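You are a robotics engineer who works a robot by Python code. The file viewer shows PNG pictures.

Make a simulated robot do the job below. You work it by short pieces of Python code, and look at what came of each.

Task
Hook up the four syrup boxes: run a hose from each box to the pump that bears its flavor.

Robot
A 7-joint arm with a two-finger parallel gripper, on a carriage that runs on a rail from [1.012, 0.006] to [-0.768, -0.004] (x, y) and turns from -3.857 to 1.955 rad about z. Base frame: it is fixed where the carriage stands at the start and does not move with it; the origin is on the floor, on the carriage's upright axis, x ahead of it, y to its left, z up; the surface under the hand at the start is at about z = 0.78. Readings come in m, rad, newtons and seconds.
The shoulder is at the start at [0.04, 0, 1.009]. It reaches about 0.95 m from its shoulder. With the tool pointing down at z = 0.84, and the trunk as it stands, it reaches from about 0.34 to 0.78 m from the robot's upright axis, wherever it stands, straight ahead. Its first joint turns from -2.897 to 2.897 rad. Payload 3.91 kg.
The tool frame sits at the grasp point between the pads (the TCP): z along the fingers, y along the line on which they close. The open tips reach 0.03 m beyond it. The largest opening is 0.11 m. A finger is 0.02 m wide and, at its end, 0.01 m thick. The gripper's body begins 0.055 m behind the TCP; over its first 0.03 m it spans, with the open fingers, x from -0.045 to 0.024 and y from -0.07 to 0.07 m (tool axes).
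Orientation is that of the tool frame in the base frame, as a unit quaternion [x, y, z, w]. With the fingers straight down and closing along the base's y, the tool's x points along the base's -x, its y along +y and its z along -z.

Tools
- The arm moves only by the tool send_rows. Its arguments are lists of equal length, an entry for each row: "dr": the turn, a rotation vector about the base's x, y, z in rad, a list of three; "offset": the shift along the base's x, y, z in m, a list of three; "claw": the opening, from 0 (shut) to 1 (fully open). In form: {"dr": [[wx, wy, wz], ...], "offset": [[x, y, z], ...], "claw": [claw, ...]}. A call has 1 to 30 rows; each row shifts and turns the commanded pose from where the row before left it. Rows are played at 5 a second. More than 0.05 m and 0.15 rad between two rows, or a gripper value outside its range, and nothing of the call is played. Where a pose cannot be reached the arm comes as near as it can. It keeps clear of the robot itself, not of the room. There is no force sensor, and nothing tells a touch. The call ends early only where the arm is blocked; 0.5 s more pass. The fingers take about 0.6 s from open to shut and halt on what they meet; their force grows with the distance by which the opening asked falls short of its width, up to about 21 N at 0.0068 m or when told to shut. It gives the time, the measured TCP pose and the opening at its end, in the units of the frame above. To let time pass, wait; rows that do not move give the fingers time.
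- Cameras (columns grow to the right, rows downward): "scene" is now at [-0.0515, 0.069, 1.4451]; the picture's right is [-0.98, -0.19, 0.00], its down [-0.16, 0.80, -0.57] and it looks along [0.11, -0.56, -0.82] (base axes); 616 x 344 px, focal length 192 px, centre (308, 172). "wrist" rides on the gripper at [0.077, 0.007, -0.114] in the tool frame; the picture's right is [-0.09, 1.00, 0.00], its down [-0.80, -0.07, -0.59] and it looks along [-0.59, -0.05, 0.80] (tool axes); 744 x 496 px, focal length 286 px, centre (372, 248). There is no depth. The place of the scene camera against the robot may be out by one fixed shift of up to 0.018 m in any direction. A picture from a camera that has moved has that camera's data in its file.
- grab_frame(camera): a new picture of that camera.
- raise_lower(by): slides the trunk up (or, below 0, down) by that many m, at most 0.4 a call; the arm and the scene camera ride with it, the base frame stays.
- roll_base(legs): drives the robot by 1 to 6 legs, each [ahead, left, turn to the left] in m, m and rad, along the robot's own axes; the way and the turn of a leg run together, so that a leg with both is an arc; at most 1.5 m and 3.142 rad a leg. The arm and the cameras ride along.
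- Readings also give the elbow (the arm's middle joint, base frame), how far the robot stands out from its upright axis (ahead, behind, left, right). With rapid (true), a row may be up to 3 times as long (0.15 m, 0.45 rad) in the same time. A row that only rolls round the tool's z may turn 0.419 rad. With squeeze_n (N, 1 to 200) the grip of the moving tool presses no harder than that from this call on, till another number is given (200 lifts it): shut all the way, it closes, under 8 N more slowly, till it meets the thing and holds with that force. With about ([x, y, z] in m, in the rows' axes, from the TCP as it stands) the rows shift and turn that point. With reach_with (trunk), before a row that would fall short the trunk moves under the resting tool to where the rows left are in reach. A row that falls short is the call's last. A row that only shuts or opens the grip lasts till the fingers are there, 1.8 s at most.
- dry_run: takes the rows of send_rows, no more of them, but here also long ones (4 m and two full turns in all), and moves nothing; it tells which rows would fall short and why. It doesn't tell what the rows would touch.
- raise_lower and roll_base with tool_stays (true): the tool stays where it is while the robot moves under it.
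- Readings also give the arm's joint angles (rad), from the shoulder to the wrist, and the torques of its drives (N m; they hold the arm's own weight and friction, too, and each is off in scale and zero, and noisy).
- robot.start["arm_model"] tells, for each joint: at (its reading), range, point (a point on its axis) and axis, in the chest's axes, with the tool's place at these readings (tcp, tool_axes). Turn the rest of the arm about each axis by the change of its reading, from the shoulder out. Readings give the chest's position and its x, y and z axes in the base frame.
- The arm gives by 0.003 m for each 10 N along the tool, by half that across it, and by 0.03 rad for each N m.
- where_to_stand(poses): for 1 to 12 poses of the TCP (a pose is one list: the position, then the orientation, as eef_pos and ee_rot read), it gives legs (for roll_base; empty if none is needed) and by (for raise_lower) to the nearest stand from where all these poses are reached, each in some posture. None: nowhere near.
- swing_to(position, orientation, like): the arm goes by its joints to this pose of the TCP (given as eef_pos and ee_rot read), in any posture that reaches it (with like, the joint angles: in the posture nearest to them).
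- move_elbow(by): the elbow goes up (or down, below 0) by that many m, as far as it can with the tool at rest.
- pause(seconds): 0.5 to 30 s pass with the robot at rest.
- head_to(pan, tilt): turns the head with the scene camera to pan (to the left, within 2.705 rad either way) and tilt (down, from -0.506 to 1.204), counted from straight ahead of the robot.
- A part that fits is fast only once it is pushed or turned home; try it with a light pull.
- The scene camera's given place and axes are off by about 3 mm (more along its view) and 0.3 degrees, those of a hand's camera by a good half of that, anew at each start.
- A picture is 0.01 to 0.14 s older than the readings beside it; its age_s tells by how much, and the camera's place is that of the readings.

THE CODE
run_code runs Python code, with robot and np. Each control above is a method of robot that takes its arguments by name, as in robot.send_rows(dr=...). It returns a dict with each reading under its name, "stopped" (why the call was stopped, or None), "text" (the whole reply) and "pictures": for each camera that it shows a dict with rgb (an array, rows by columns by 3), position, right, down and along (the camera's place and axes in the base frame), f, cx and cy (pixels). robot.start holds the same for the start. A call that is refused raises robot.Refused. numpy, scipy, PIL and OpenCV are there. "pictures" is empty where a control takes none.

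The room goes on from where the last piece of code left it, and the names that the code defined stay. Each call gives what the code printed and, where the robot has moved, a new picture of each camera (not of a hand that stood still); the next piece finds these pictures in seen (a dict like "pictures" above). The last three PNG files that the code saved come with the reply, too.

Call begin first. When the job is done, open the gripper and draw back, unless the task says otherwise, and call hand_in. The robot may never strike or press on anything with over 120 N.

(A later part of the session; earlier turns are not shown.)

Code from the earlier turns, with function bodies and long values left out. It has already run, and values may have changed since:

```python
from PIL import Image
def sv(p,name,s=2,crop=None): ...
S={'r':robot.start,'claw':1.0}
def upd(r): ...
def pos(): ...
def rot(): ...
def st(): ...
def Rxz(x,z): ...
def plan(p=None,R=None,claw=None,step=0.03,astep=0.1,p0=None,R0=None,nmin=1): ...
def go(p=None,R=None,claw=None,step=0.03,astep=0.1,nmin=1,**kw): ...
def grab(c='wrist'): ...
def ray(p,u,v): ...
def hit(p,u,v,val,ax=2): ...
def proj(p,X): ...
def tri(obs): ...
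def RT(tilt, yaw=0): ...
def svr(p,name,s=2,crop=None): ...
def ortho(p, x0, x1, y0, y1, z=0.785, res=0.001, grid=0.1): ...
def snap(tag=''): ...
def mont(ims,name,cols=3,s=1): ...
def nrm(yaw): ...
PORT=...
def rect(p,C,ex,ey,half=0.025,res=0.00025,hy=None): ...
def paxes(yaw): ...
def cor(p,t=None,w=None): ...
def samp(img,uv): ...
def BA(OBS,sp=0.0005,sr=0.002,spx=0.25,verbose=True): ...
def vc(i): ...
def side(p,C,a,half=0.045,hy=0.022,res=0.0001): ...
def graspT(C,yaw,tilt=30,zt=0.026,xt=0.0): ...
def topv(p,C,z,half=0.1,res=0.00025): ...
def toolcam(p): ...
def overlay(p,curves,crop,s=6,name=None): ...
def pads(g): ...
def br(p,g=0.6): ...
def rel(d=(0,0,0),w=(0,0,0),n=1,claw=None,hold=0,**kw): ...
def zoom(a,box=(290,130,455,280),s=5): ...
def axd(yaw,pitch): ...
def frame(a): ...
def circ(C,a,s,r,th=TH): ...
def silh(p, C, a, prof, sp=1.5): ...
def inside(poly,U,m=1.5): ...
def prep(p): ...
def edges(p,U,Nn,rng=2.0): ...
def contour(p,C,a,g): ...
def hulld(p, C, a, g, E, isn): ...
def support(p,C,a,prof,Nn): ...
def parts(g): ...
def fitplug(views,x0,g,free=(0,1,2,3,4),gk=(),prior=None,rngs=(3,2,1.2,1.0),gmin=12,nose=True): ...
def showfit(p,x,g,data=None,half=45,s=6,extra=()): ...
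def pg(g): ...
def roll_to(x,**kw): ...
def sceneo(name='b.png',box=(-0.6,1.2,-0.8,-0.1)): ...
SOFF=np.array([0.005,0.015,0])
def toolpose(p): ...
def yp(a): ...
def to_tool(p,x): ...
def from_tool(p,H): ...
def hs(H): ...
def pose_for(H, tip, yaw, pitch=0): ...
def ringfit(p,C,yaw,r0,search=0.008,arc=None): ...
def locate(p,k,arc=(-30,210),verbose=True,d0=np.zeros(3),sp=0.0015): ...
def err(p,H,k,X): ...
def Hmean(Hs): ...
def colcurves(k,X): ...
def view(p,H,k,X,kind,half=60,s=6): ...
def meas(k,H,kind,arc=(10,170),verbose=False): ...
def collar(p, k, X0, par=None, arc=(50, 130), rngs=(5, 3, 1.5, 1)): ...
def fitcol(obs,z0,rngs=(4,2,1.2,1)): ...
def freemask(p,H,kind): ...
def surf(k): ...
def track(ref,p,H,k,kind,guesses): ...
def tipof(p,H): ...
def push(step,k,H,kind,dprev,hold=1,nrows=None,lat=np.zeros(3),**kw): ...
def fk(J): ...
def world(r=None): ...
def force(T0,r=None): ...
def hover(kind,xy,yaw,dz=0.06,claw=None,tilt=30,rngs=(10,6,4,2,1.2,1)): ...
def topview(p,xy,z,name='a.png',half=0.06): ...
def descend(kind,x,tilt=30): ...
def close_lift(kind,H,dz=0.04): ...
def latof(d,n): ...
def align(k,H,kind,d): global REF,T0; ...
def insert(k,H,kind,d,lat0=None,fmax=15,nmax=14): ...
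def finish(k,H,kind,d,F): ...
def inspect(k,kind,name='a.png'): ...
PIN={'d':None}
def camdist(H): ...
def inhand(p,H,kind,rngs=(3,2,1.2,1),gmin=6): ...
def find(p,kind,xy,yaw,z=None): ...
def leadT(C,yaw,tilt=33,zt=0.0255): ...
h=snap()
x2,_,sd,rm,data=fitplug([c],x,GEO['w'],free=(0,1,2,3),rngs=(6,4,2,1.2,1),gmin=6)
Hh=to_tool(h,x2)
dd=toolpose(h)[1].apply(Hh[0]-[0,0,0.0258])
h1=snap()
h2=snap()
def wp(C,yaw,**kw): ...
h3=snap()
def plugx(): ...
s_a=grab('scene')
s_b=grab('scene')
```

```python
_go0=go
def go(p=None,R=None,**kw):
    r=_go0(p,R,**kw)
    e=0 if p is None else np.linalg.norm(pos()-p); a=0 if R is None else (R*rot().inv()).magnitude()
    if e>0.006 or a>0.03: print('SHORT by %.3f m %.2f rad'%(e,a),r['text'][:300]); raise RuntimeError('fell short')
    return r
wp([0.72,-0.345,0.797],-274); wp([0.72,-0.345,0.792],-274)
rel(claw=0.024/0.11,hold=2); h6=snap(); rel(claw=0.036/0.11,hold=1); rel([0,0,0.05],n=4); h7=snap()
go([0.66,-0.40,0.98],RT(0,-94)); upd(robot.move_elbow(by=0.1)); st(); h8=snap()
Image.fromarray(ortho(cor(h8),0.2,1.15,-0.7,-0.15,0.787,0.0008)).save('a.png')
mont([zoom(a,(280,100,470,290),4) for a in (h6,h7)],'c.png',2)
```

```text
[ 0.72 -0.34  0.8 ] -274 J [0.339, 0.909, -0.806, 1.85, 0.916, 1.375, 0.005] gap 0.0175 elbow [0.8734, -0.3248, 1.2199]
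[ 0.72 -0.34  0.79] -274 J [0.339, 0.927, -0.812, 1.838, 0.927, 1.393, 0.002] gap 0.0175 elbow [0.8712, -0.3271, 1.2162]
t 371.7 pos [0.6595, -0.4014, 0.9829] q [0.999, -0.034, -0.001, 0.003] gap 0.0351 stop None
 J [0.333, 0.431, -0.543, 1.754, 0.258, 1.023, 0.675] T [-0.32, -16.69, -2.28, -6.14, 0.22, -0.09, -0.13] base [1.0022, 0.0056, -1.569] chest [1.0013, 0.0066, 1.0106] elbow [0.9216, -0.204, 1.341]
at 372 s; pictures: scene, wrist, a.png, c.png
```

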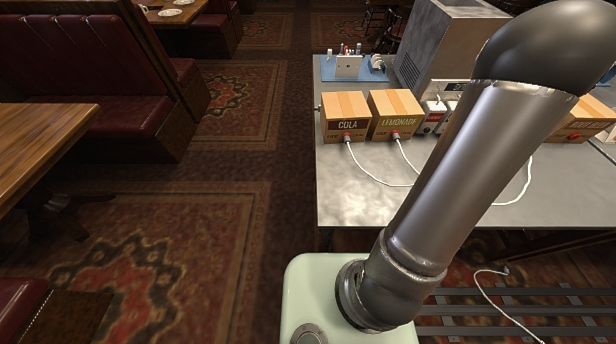

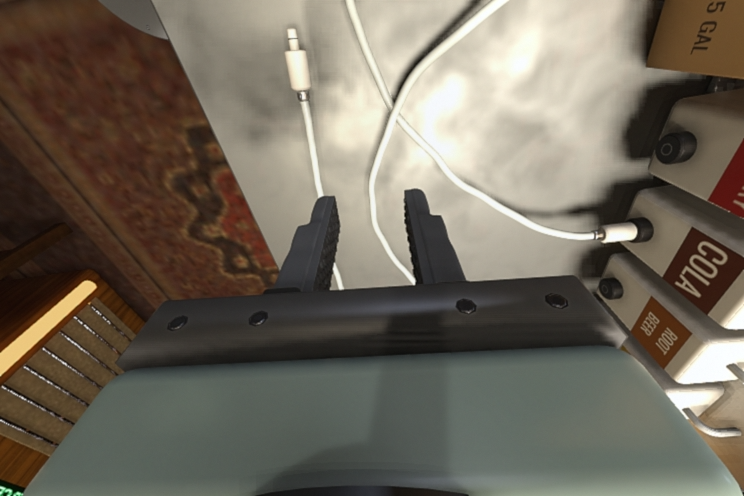

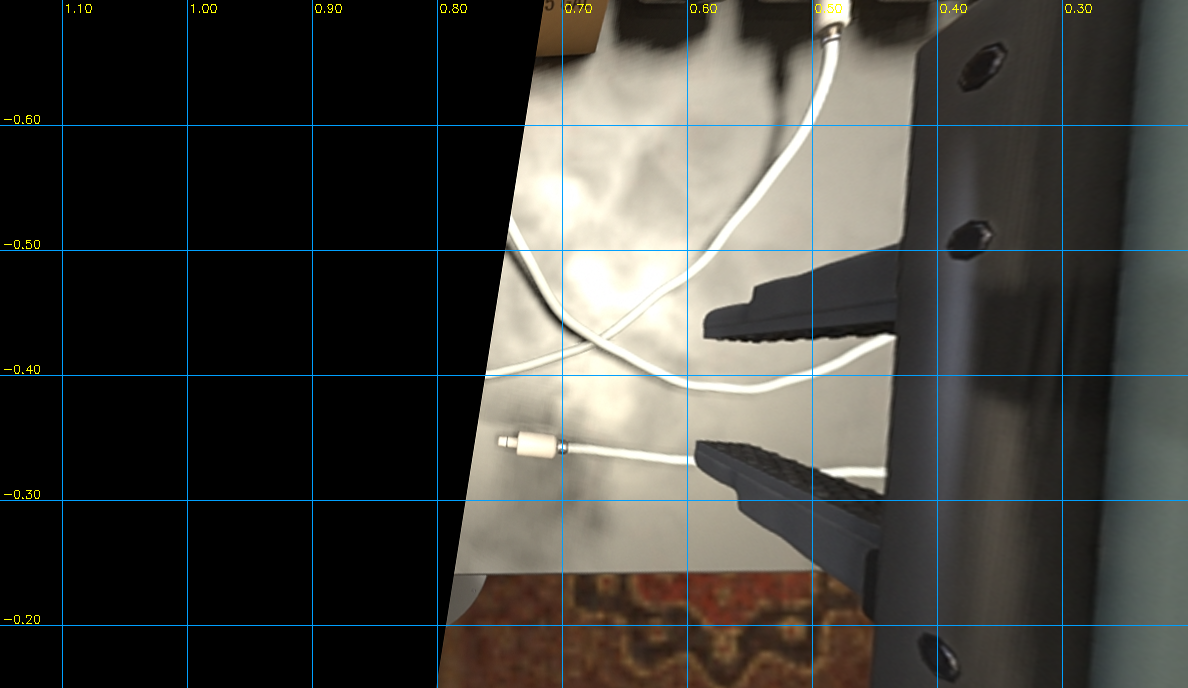

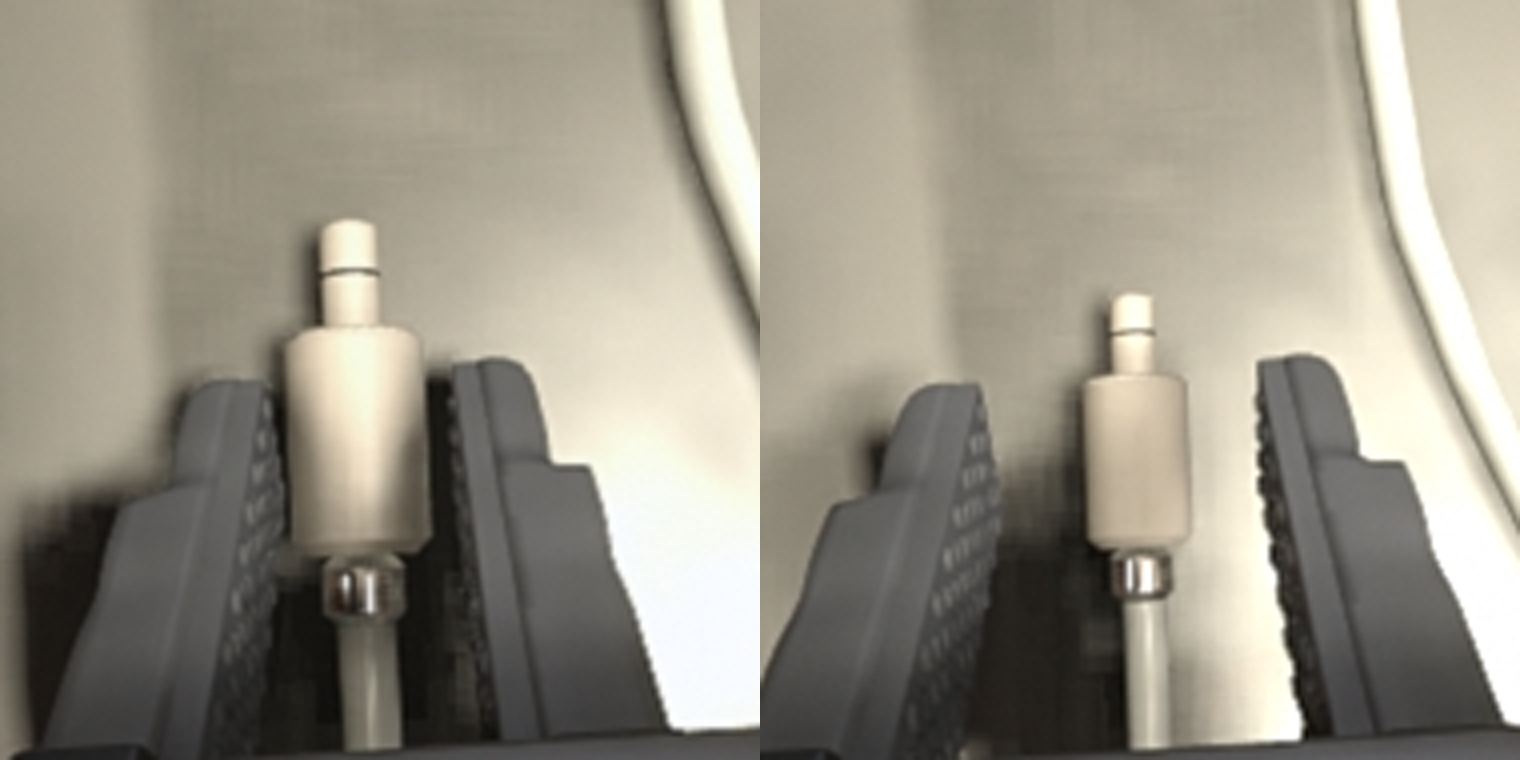

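```python
go([0.66,-0.40,0.98],RT(0,-5)); go([0.68,-0.37,0.95],RT(20,84)); st()
p=hover('w',[0.7205,-0.3445],85); st(); topview(p,[0.7205,-0.3445],0.7915,'b.png')
x,i0=find(p,'w',[0.7205,-0.3445],85); Image.fromarray(i0).save('a.png')
```

```text
t 379.0 pos [0.6814, -0.3712, 0.9502] q [0.05, 0.983, -0.006, 0.175] gap 0.0351 stop None
 J [0.986, 0.469, 0.141, 1.761, 0.206, 1.166, -2.419] T [0.26, -18.7, 1.06, -6.24, 0.26, 0.36, -0.12] base [1.0022, 0.0056, -1.569] chest [1.0012, 0.0065, 1.0106] elbow [0.8364, -0.1504, 1.3296]
t 380.1 pos [0.7068, -0.3429, 0.8738] q [0.045, 0.965, -0.015, 0.257] gap 0.0351 stop None
 J [1.07, 0.588, 0.176, 1.88, 0.295, 1.082, -2.569] T [-0.23, -18.74, 1.58, -4.98, 0.39, 0.37, -0.07] base [1.0022, 0.0056, -1.569] chest [1.0014, 0.0066, 1.0106] elbow [0.7921, -0.1568, 1.3071]
found [ 0.723  -0.3461  0.7908 84.0071  0.    ] [ 0.7255 -0.3466  0.7885 84.0394  1.2188] rm 0.11
at 380 s; pictures: scene, wrist, b.png, a.png
```

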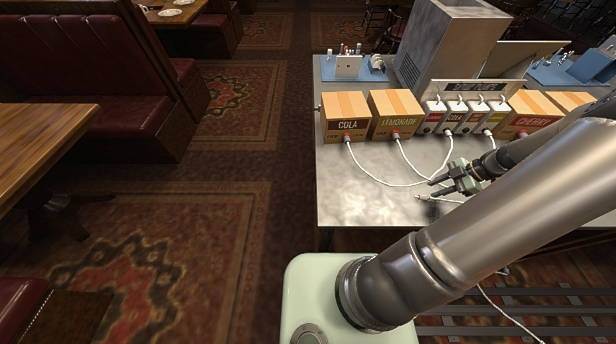

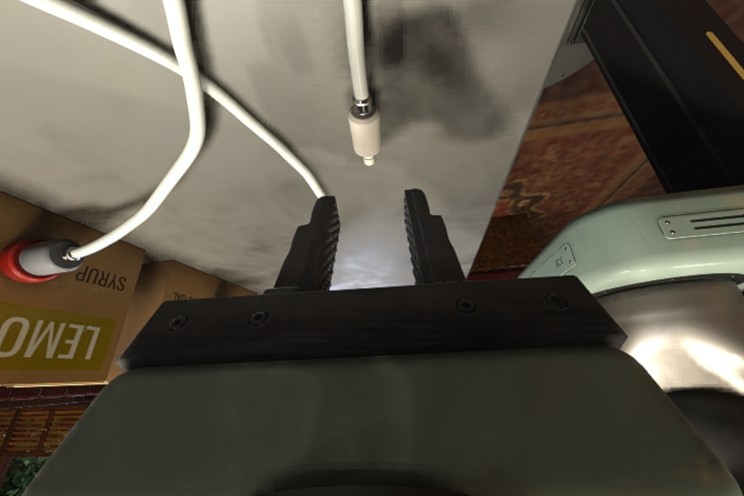

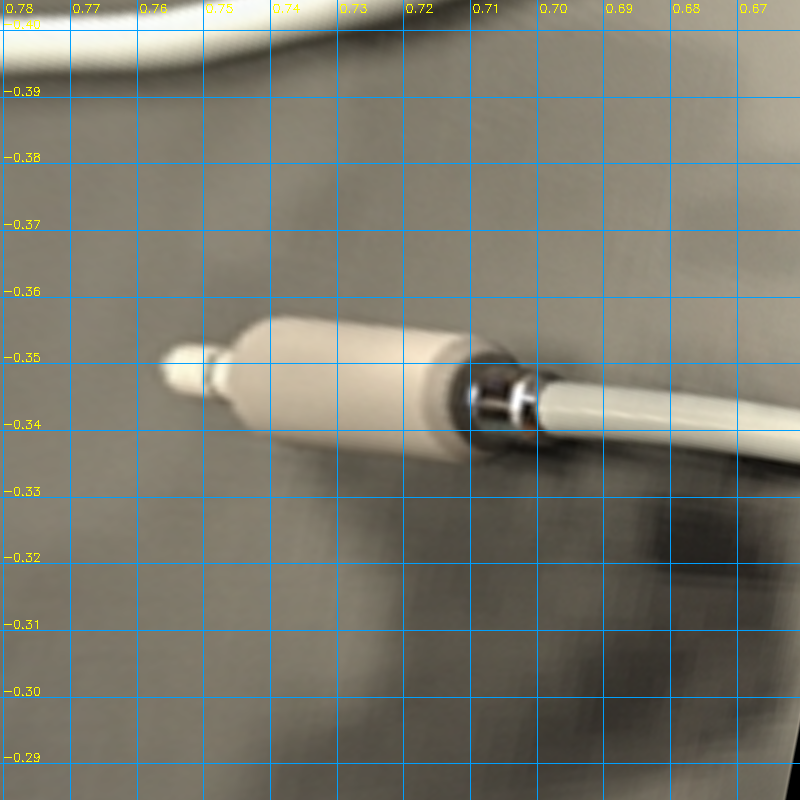

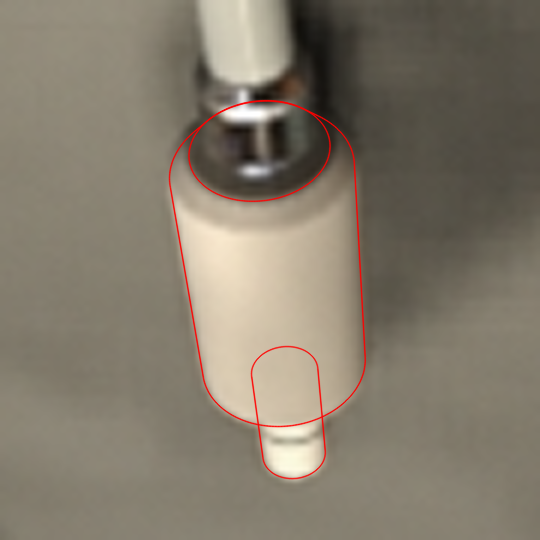

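```python
H,i1=descend('w',x); H_o=H; H,ii=close_lift('w',H,dz=0.05); mont([i0,i1]+ii,'c.png',2)
k='pCH'; C,yw=PORT[k]; ex,ey,n=paxes(yw); H_l=H
for tp,y_ in (([0.72,-0.39,0.94],70),([0.67,-0.52,0.95],35),([0.618,-0.60,0.88],8)):
    p_,R_=pose_for(H,tp,y_); go(p_,R_,step=0.015,astep=0.07)
p_,R_=pose_for(H,C-0.035*n+[0,0,0.005],yw); go(p_,R_,step=0.012,astep=0.07)
p_,R_=pose_for(H,C-0.025*n,yw); go(p_,R_,step=0.006); st(); sceneo()
h,H,X,d=meas(k,H,'w',arc=(-30,210),verbose=True); print(camdist(H_o),camdist(H_l),camdist(H))
PIN['d']=np.mean([camdist(H_l),camdist(H)])
if np.linalg.norm(latof(d,n))<0.005: h,H,X,d=align(k,H,'w',d)
```

```text
open C(mm) [-0.89  0.1  28.06] tilt 29.72 side -0.46 tip [-26.95  -0.14  42.93] rm 0.09
adjust [ 0.0599  0.1092 -1.7783]
open C(mm) [-1.77  0.28 26.15] tilt 29.80 side -0.41 tip [-27.8    0.07  41.06] rm 0.09
shut C(mm) [-0.46  0.1  24.51] tilt 29.68 side -0.66 tip [-26.53  -0.25  39.36] rm 0.11 gap 0.0175
lift C(mm) [-1.46 -0.05 26.14] tilt 29.26 side -0.27 tip [-27.63  -0.19  40.8 ] rm 0.11
t 392.8 pos [0.6096, -0.5992, 0.8548] q [0.681, 0.687, -0.179, 0.18] gap 0.0175 stop None
 J [0.681, 0.838, -0.042, 1.429, 0.686, 0.576, -1.234] T [0.61, -25.56, 0.38, -6.26, 0.49, -0.29, -0.15] base [1.0022, 0.0056, -1.569] chest [1.0005, 0.0057, 1.009] elbow [0.8055, -0.2729, 1.2336]
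  ring pCH [-0.8  -0.    0.35] r 4.82 q 1.00 True
  ring pRB [-0.78 -0.    0.25] r 4.77 q 1.00 True
C(mm) [-0.49  0.24 23.99] tilt 29.94 side 0.35 tip [-26.49   0.42  38.96] rm 0.09 X off [-0.8   0.06  0.37] ['pCH', 'pRB'] eef [0.6096, -0.5992, 0.8548]
  port-tip: along 25.41 side 0.41 up -1.62 mm; yaw err -0.70 pitch -0.53
0.1594014129717508 0.1592593713304362 0.15689218340914038
C(mm) [-1.06  0.2  25.02] tilt 29.88 side 0.23 tip [-27.08   0.32  39.97] rm 0.10 X off [-0.68 -0.17  0.13] ['pCH', 'pRB'] eef [0.6091, -0.6078, 0.853]
  port-tip: along 14.50 side -0.91 up 0.44 mm; yaw err -0.44 pitch -0.51
step 9.5 C(mm) [-1.03  0.18 25.04] tilt 29.97 side 0.25 tip [-27.02   0.31  40.03] rm 0.10 [0.03, 0.03] eef [0.6097, -0.6186, 0.8537] T [0.06, -25.43, -0.1, -6.68, 0.38, -0.25, -0.09] Xoff [ 0.2 -0.1 -0.4]
  port-tip: along 4.79 side 0.25 up 0.01 mm; yaw err -0.55 pitch -0.62
step 2.3 C(mm) [-1.    0.15 25.06] tilt 30.16 side 0.30 tip [-26.93   0.31  40.13] rm 0.10 [0.05, 0.03] eef [0.6094, -0.6201, 0.8528] T [0.07, -25.82, -0.19, -6.76, 0.41, -0.33, -0.1] Xoff [ 0.8 -0.2  0.6]
  port-tip: along 2.83 side 0.43 up 0.48 mm; yaw err -0.60 pitch -0.79
step 0.0 C(mm) [-0.99  0.16 25.06] tilt 30.20 side 0.37 tip [-26.92   0.36  40.15] rm 0.11 [0.04, 0.03] eef [0.609, -0.6195, 0.8551] T [0.3, -25.38, -0.07, -6.85, 0.37, -0.22, -0.08] Xoff [0.3 0.4 0.3]
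  port-tip: along 3.07 side -0.57 up -0.43 mm; yaw err -0.71 pitch -0.80
step 0.0 C(mm) [-1.    0.16 25.06] tilt 30.08 side 0.28 tip [-26.96   0.3   40.09] rm 0.10 [0.03, 0.03] eef [0.6112, -0.6203, 0.8546] T [-0.03, -26.07, -0.1, -6.79, 0.37, -0.16, -0.08] Xoff [ 0.9  0.5 -1.1]
  port-tip: along 3.19 side 0.27 up -0.61 mm; yaw err -0.64 pitch -0.70
step 0.0 C(mm) [-1.    0.17 25.06] tilt 30.10 side 0.31 tip [-26.95   0.33  40.1 ] rm 0.10 [0.05, 0.03] eef [0.6104, -0.6199, 0.8537] T [0.17, -25.92, 0.11, -6.75, 0.42, -0.22, -0.08] Xoff [-0.7  0.7 -0.5]
  port-tip: along 2.61 side 0.34 up 0.68 mm; yaw err -0.49 pitch -0.74
at 397 s; pictures: scene, wrist, c.png, b.png, a.png
```

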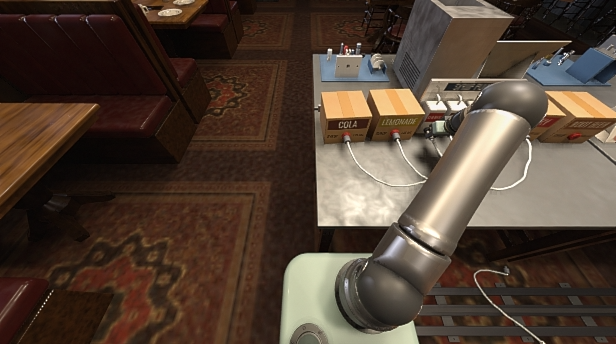

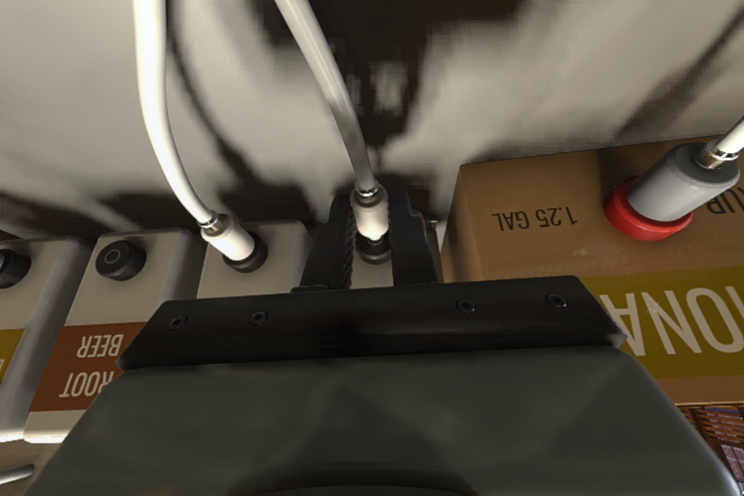

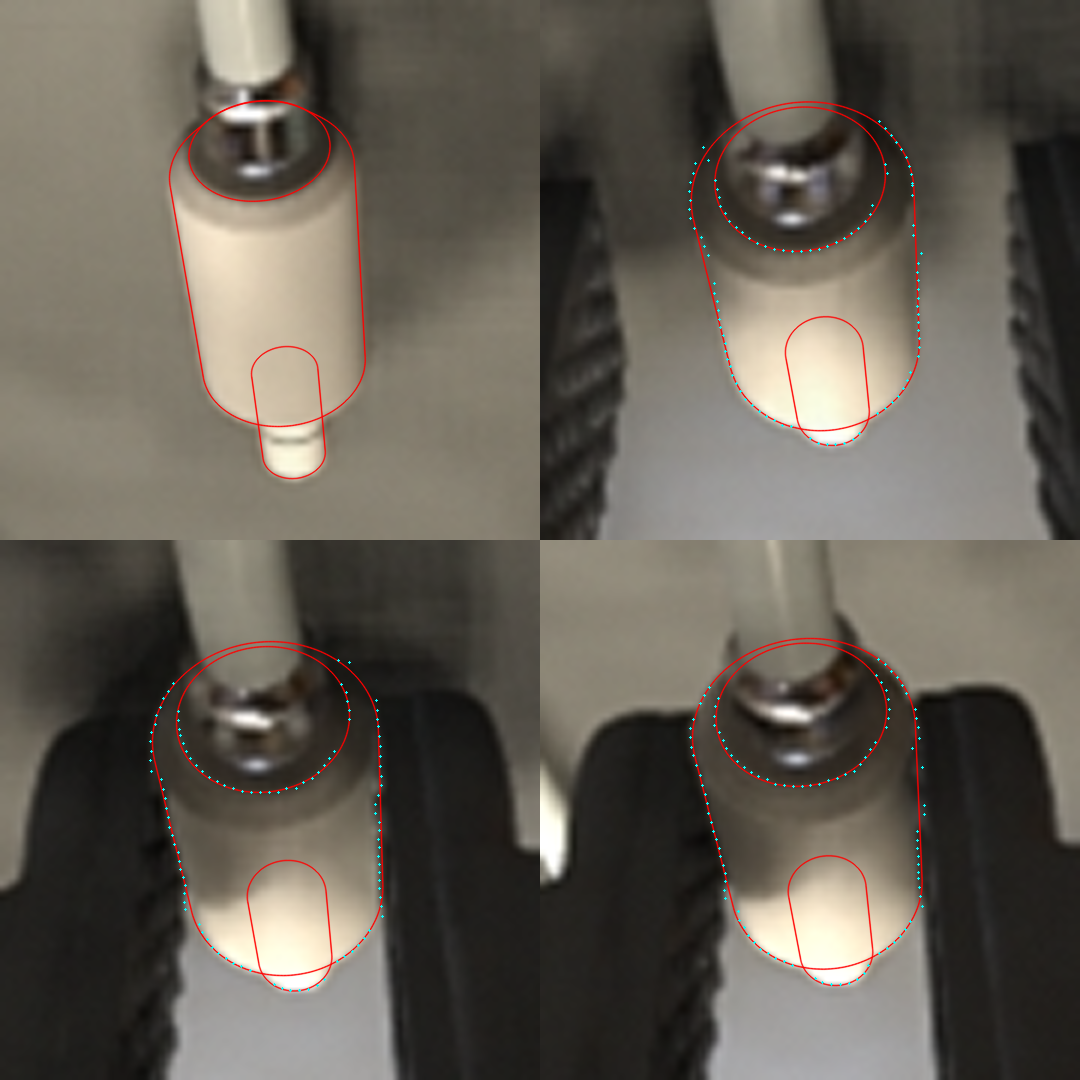

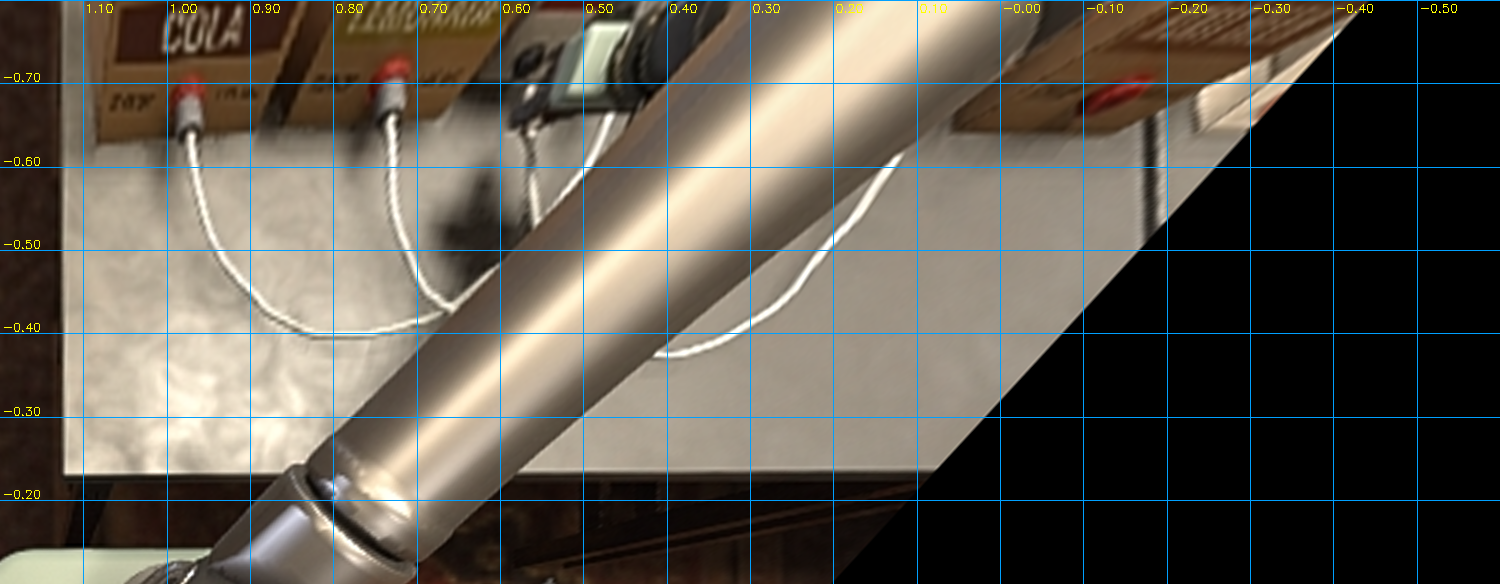

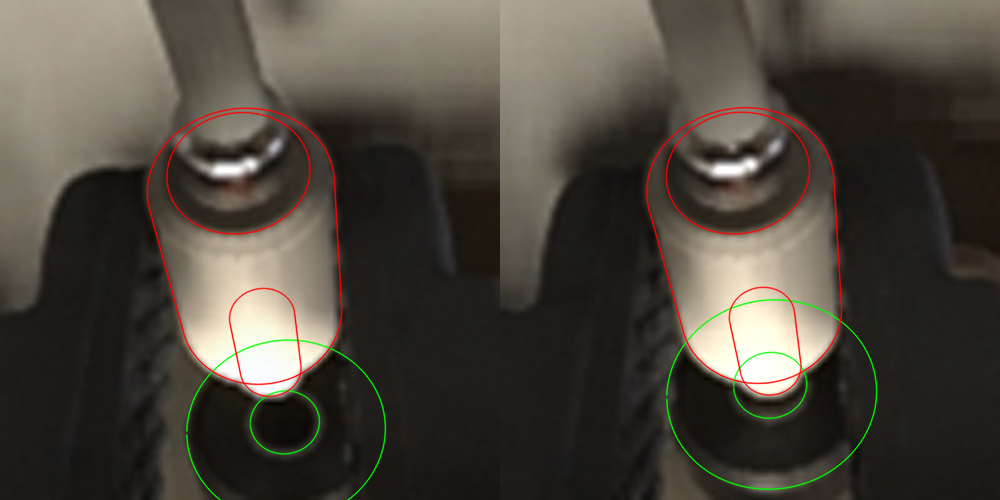

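```python
h,H,X,d,F=insert(k,H,'w',d,lat0=latof(d,n)*0.8)
```

```text
step 2.5 C(mm) [-0.99  0.17 25.06] tilt 30.13 side 0.26 tip [-26.94   0.31  40.12] rm 0.11 [0.04, 0.02] eef [0.6093, -0.6231, 0.8521] T [-0.13, -25.62, -0.3, -6.77, 0.35, -0.27, -0.05] Xoff [-1.   0.2  1. ]
  port-tip: along -0.47 side -0.24 up 0.53 mm; yaw err -0.54 pitch -0.74
   F [-0.1 -0.1 -0.1] along 0.1
step 2.5 C(mm) [-0.88  0.15 25.12] tilt 30.71 side 0.19 tip [-26.67   0.25  40.44] rm 0.11 [0.03, 0.03] eef [0.6094, -0.6256, 0.8538] T [-0.76, -25.83, 0.11, -7.56, 0.51, -0.43, -0.06] Xoff [-0.1  1.8  0.5]
  port-tip: along -1.72 side -0.34 up 0.58 mm; yaw err -0.51 pitch -1.32
   F [-0.3 -1.9  0. ] along 1.9
step 2.5 C(mm) [-0.98  0.14 25.07] tilt 30.28 side 0.22 tip [-26.89   0.25  40.19] rm 0.11 [0.03, 0.03] eef [0.6107, -0.6263, 0.8539] T [-0.24, -25.69, 0.07, -7.58, 0.61, -0.73, -0.09] Xoff [ 0.5 -0.5 -0.2]
  port-tip: along -4.19 side -0.08 up -0.15 mm; yaw err -0.57 pitch -1.00
   F [-1.3 -2.8 -0.7] along 2.8
step 2.5 C(mm) [-0.96  0.13 25.07] tilt 30.33 side 0.16 tip [-26.86   0.21  40.22] rm 0.10 [0.06, 0.06] eef [0.6106, -0.6297, 0.8547] T [-0.35, -24.97, 0.47, -7.31, 0.63, -0.69, -0.07] Xoff [-0.4  0.1  0.7]
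  port-tip: along -6.28 side -0.19 up 0.13 mm; yaw err -0.49 pitch -0.89
   F [-1.2 -3.4 -1.7] along 3.4
step 2.5 C(mm) [-0.97  0.15 25.07] tilt 30.22 side 0.16 tip [-26.9    0.24  40.17] rm 0.11 [0.03, 0.03] eef [0.6101, -0.632, 0.8538] T [-1.37, -24.99, 0.47, -7.74, 0.66, -0.86, -0.03] Xoff [ 0.1 -0.   0.1]
  port-tip: along -8.79 side 0.03 up -0.27 mm; yaw err -0.52 pitch -0.94
   F [-1.4 -5.1 -2.1] along 5.1
step 2.5 C(mm) [-0.95  0.15 25.08] tilt 30.32 side 0.22 tip [-26.84   0.26  40.23] rm 0.11 [0.03, 0.04] eef [0.6096, -0.6321, 0.8532] T [-1.87, -25.65, 1.2, -8.3, 0.97, -1.24, -0.04] Xoff [0.2 0.2 0.5]
  port-tip: along -9.95 side -0.01 up 0.02 mm; yaw err -0.66 pitch -1.31
   F [-1.9 -7.6 -2.2] along 7.6
step 2.5 C(mm) [-0.96  0.16 25.08] tilt 30.35 side 0.18 tip [-26.85   0.25  40.24] rm 0.10 [0.04, 0.05] eef [0.6095, -0.6329, 0.8556] T [-2.71, -25.89, 1.83, -8.97, 1.18, -1.51, -0.05] Xoff [0.  0.7 0.5]
  port-tip: along -10.79 side 0.02 up 0.11 mm; yaw err -0.59 pitch -1.43
   F [ -2.2 -10.   -2.4] along 10.0
step 2.5 C(mm) [-0.96  0.14 25.07] tilt 30.31 side 0.24 tip [-26.86   0.27  40.21] rm 0.09 [0.05, 0.04] eef [0.6101, -0.6377, 0.8547] T [-2.46, -25.81, 1.64, -9.12, 1.14, -1.41, -0.06] Xoff [-0.  -0.8  1. ]
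  port-tip: along -14.24 side 0.18 up 0.00 mm; yaw err -0.56 pitch -1.41
   F [-2.  -9.3 -2. ] along 9.3
step 2.5 C(mm) [-0.95  0.14 25.08] tilt 30.28 side 0.24 tip [-26.85   0.27  40.21] rm 0.11 [0.07, 0.04] eef [0.6102, -0.6382, 0.8533] T [-3.67, -26.66, 2.14, -10.58, 1.36, -1.88, -0.03] Xoff [-0.5  0.  -0.3]
  port-tip: along -14.88 side 0.07 up 0.00 mm; yaw err -0.68 pitch -1.50
   F [ -2.7 -12.6  -1.6] along 12.6
step 2.5 C(mm) [-0.96  0.17 25.07] tilt 29.78 side 0.13 tip [-27.     0.23  39.98] rm 0.11 [0.07, 0.05] eef [0.6102, -0.6385, 0.8533] T [-4.77, -27.56, 3.12, -11.56, 1.78, -2.46, -0.03] Xoff [-0.4  0.   0.4]
  port-tip: along -15.14 side 0.02 up 0.06 mm; yaw err -0.59 pitch -1.15
   F [ -3.4 -16.6  -1.8] along 16.6
at 402 s; pictures: scene, wrist, a.png
```

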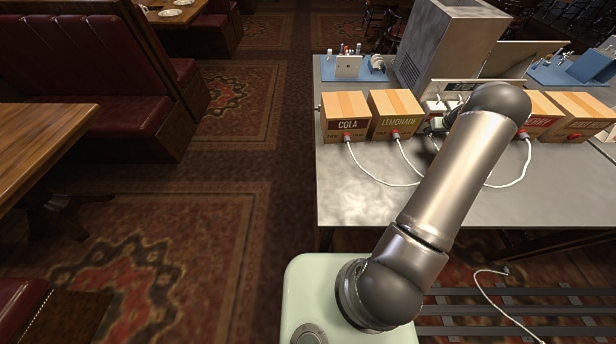

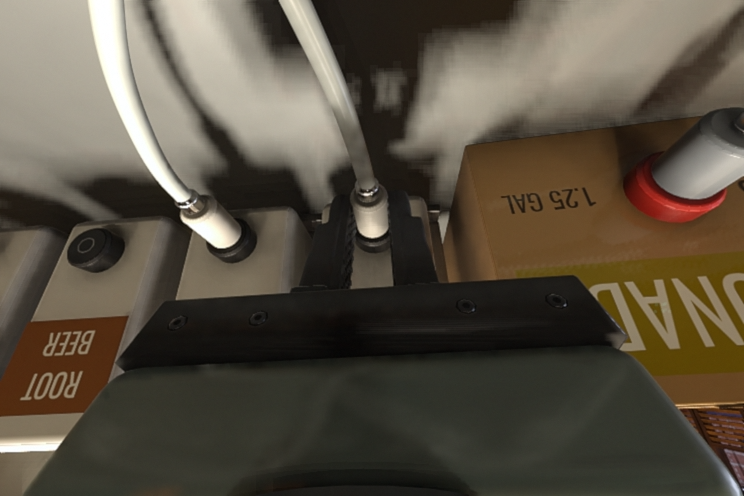

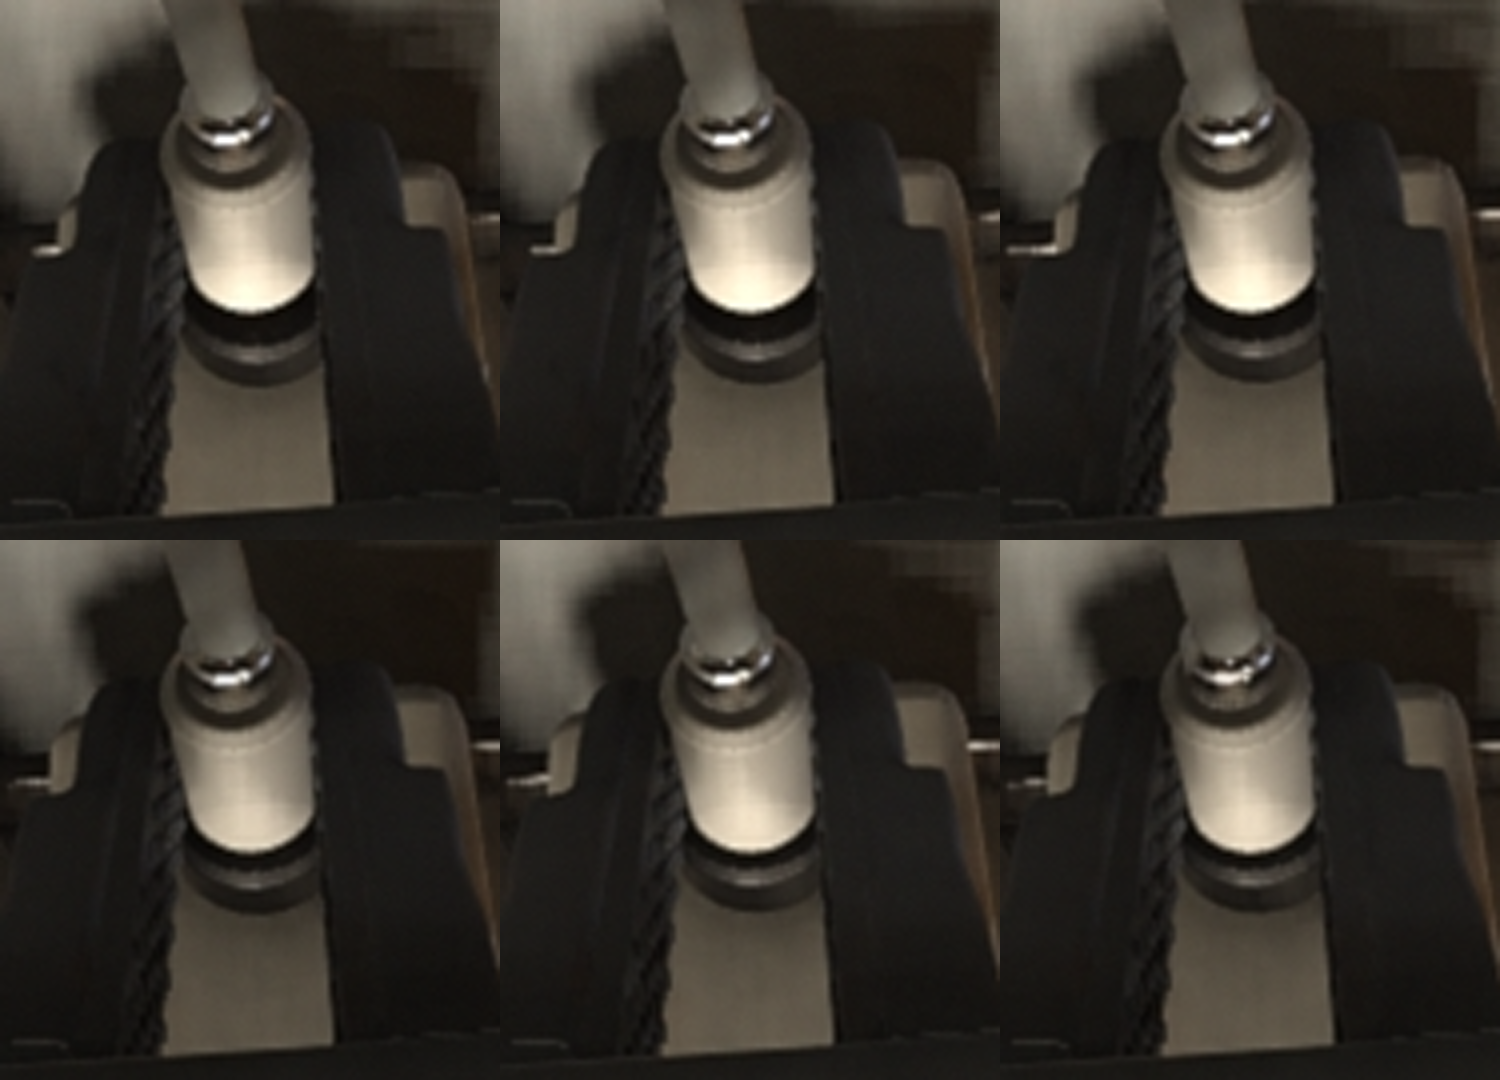

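```python
ok,H,d=finish(k,H,'w',d,F); PIN['d']=None
if ok:
    go([0.57,-0.60,0.96],RT(5,30),claw=0.8); inspect(k,'w','c.png'); st()
    go([0.55,-0.42,1.1],RT(0,0)); upd(robot.move_elbow(by=0.1)); st(); ov=snap()
    upd(robot.head_to(pan=0,tilt=1.2)); s=grab('scene'); s=dict(s); s['position']=s['position']+SOFF
    b=S['r']['robot x, y, heading']; Image.fromarray(ortho(s,b[0]-0.35,b[0]+0.35,-0.35,0.3,0.85,0.0008,0.05)).save('a.png'); print(S['r']['text'])
    sv(s,'b.png',2)
```

```text
step -6.9 C(mm) [-0.94  0.13 25.09] tilt 29.74 side 0.25 tip [-26.99   0.26  39.97] rm 0.11 [0.05, 0.04] eef [0.6104, -0.6382, 0.8528] T [-0.59, -25.23, 0.6, -7.09, 0.6, -0.57, -0.11] Xoff [-0.6 -0.7 -0.1]
  port-tip: along -15.10 side 0.09 up -0.06 mm; yaw err -0.59 pitch -0.61
   F [-0.6 -2.9 -1.3]
step -1.5 C(mm) [-0.95  0.13 25.08] tilt 29.70 side 0.19 tip [-27.01   0.23  39.94] rm 0.10 [0.05, 0.05] eef [0.6105, -0.6381, 0.8538] T [1.3, -24.46, -0.48, -5.37, 0.09, 0.04, -0.15] Xoff [ 1.6  0.5 -0.1]
  port-tip: along -14.85 side 0.10 up -0.17 mm; yaw err -0.59 pitch -0.20
   F [ 0.1  2.4 -1.1]
step -1.5 C(mm) [-0.96  0.13 25.08] tilt 29.75 side 0.20 tip [-27.     0.24  39.96] rm 0.09 [0.05, 0.05] eef [0.6105, -0.638, 0.8537] T [2.25, -24.59, -1.92, -4.54, -0.29, 0.72, -0.07] Xoff [0.1 0.2 0.8]
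  port-tip: along -15.05 side 0.10 up -0.04 mm; yaw err -0.50 pitch -0.09
   F [1.4 7.7 0.6]
held True moved 0.08 mm
step 7.0 C(mm) [-0.94  0.14 25.08] tilt 29.79 side 0.09 tip [-26.98   0.19  39.99] rm 0.11 [0.05, 0.04] eef [0.6103, -0.6384, 0.8542] T [-2.13, -27.66, 1.72, -9.23, 1.17, -1.48, -0.1] Xoff [-0.   0.1  0. ]
  port-tip: along -15.25 side 0.01 up 0.06 mm; yaw err -0.46 pitch -0.96
   F [-1.8 -8.3  0.1]
step -3.0 C(mm) [-0.95  0.13 25.08] tilt 29.76 side 0.13 tip [-26.99   0.2   39.97] rm 0.11 [0.05, 0.04] eef [0.6104, -0.6383, 0.8541] T [-0.9, -26.51, 0.87, -7.77, 0.76, -0.74, -0.1] Xoff [-0.3  0.6  0.6]
  port-tip: along -15.08 side 0.06 up -0.04 mm; yaw err -0.49 pitch -0.80
   F [-0.6 -3.6  0.1]
seated offset [-1.0234  0.9842  5.3097  1.3293 -2.1337] 0.004054562689858318
t 409.6 pos [0.5711, -0.5995, 0.962] q [0.497, 0.866, -0.022, 0.039] gap 0.0877 stop None
 J [0.616, 1.023, -0.195, 0.688, 0.255, 1.415, -1.274] T [0.55, -27.88, -1.07, -7.06, 0.14, -0.04, -0.06] base [1.0022, 0.0056, -1.569] chest [1.0017, 0.0057, 1.0084] elbow [0.801, -0.3132, 1.175]
t 412.1 pos [0.549, -0.4213, 1.1006] q [0.708, 0.706, 0.001, -0.001] gap 0.0877 stop None
 J [0.641, 0.583, -0.396, 1.136, 0.216, 1.463, -0.995] T [0.05, -21.13, -1.71, -7.26, 0.11, -0.03, -0.1] base [1.0022, 0.0056, -1.569] chest [1.0021, 0.0061, 1.0101] elbow [0.8489, -0.2153, 1.3077]
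t: 413.2
eef_pos: [0.549, -0.4214, 1.1006]
ee_rot: [0.708, 0.706, 0.0, 0.0]
finger_gap: 0.0877
joint angles: [0.641, 0.583, -0.396, 1.136, 0.216, 1.463, -0.995]
joint torques: [0.12, -21.65, -1.81, -7.03, 0.11, 0.01, -0.1]
elbow: [0.8489, -0.2153, 1.3077]
trunk travel left (down, up): [-0.455, 0.135]
robot x, y, heading: [1.0022, 0.0056, -1.569]
stands out: [0.478, 0.209, 0.241, 1.98]
chest position: [1.0021, 0.0062, 1.0101]
chest axes: [[0.0056, -1.0, 0.0], [1.0, 0.0056, 0.0], [0.0, 0.0, 1.0]]
head pan, tilt: [0.002, 1.201]
at 413 s; pictures: scene, wrist, c.png, a.png, b.png
```

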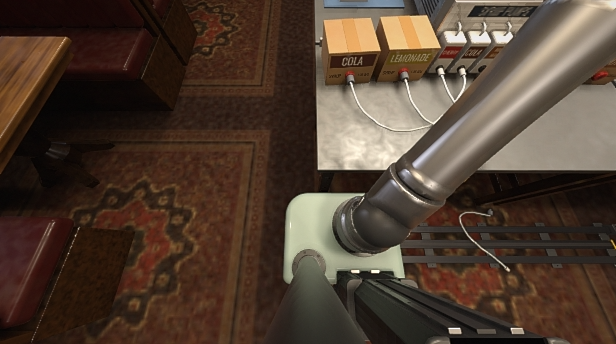

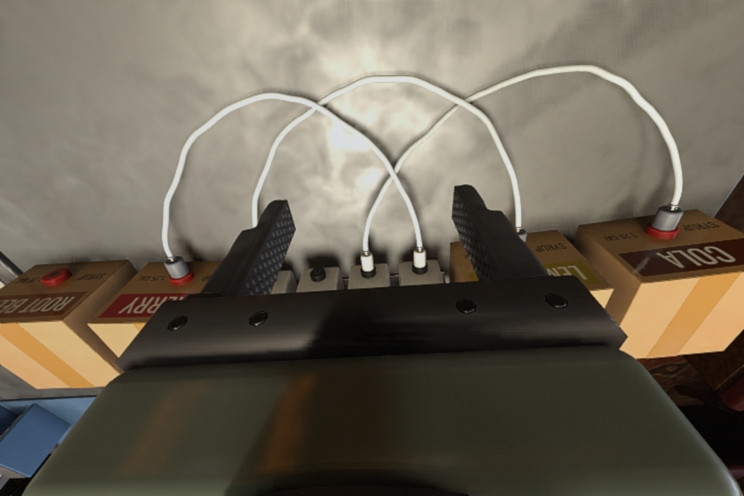

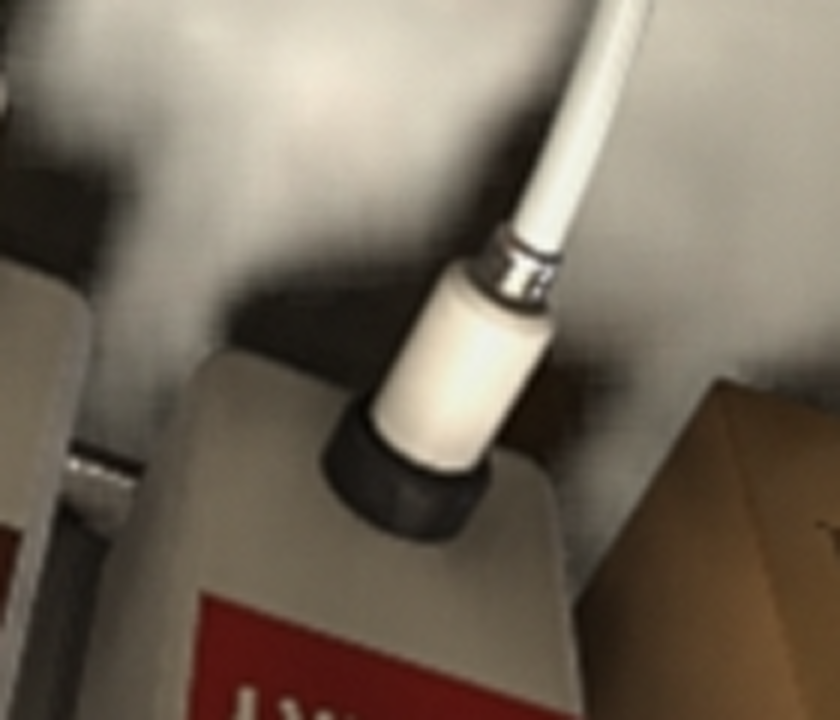

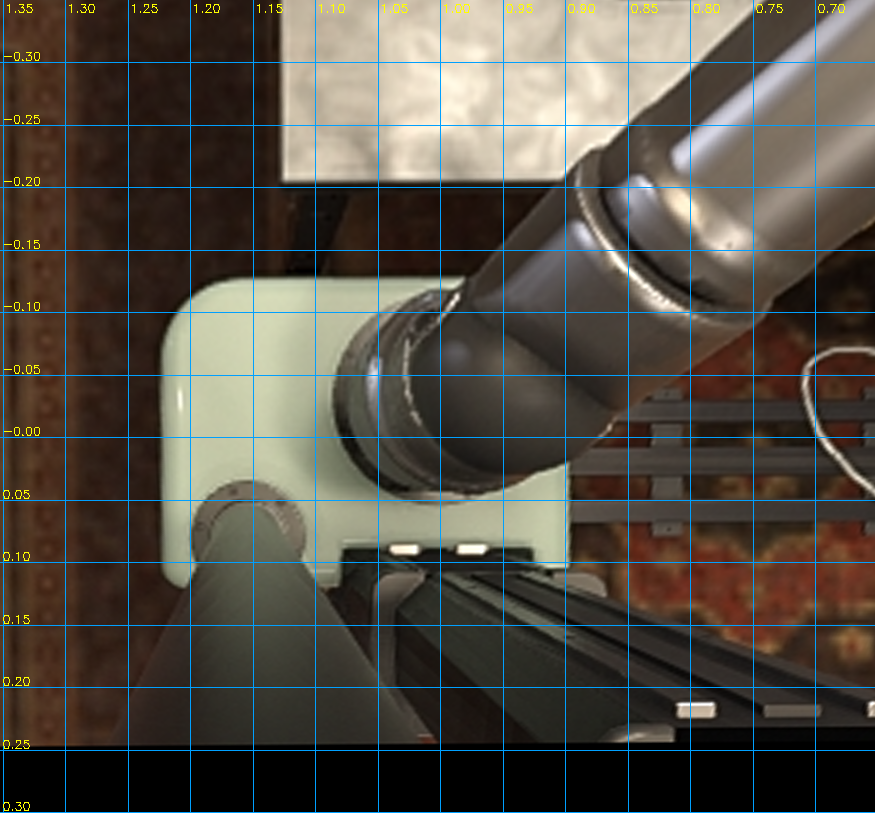

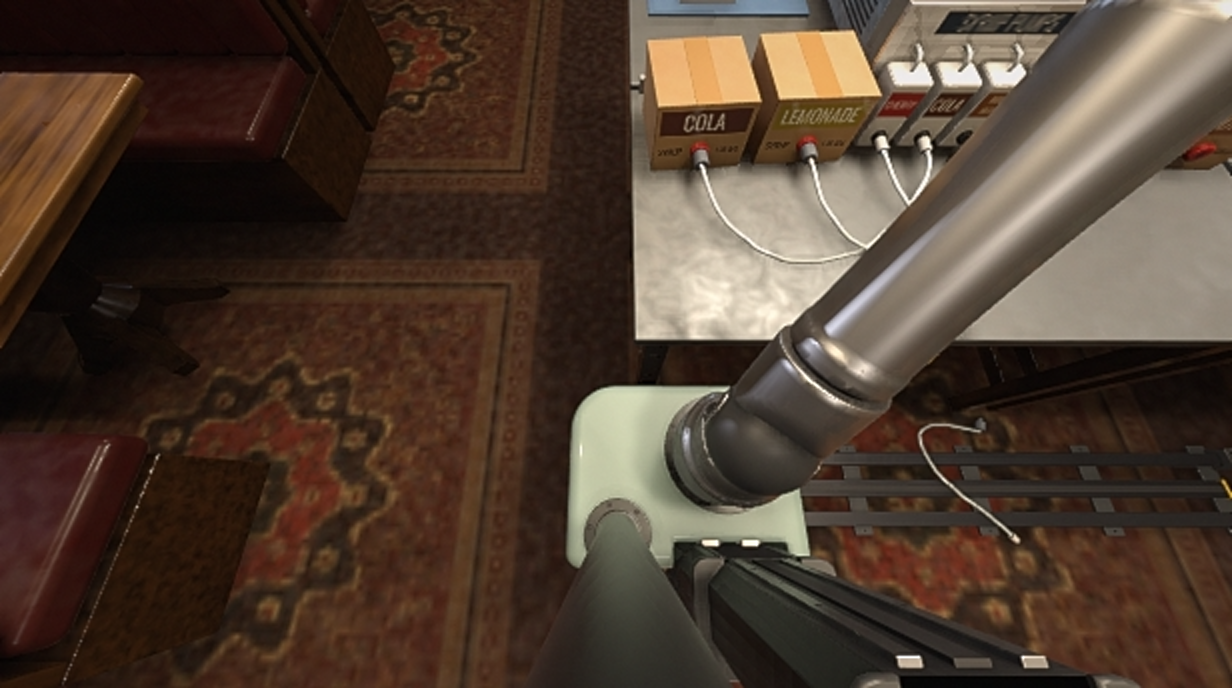

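```python
roll_to(0.42); st()
go([-0.12,-0.15,1.08],RT(5,-80)); go([-0.12,0.10,1.0],RT(10,-135)); upd(robot.move_elbow(by=0.1)); st(); f1=snap()
upd(robot.head_to(pan=-0.9,tilt=-0.4)); su=grab('scene'); upd(robot.head_to(pan=-1.57,tilt=1.0)); sd_=grab('scene')
mont([su['rgb'],sd_['rgb']],'b.png',1,2)
Image.fromarray(ortho(cor(f1),-0.5,0.3,-0.4,0.4,0.015,0.001,0.1)).save('a.png')
```

```text
t 416.7 pos [-0.0345, -0.4225, 1.1009] q [0.709, 0.705, 0.001, 0.001] gap 0.0877 stop None
 J [0.641, 0.583, -0.396, 1.136, 0.216, 1.463, -0.995] T [0.05, -21.42, -1.97, -7.02, 0.07, -0.03, -0.1] base [0.4183, 0.0049, -1.568] chest [0.4199, 0.0023, 1.0108] elbow [0.2665, -0.2191, 1.3082]
t 424.3 pos [-0.1187, 0.0999, 0.9988] q [0.921, -0.38, -0.081, -0.033] gap 0.0877 stop None
 J [1.403, 0.468, -0.511, 1.649, 0.175, 0.929, 0.407] T [0.64, -17.91, -2.45, -7.12, 0.14, -0.25, -0.14] base [0.4179, 0.0049, -1.568] chest [0.4196, 0.0024, 1.0113] elbow [0.2191, -0.0526, 1.3362]
at 428 s; pictures: scene, wrist, b.png, a.png
```

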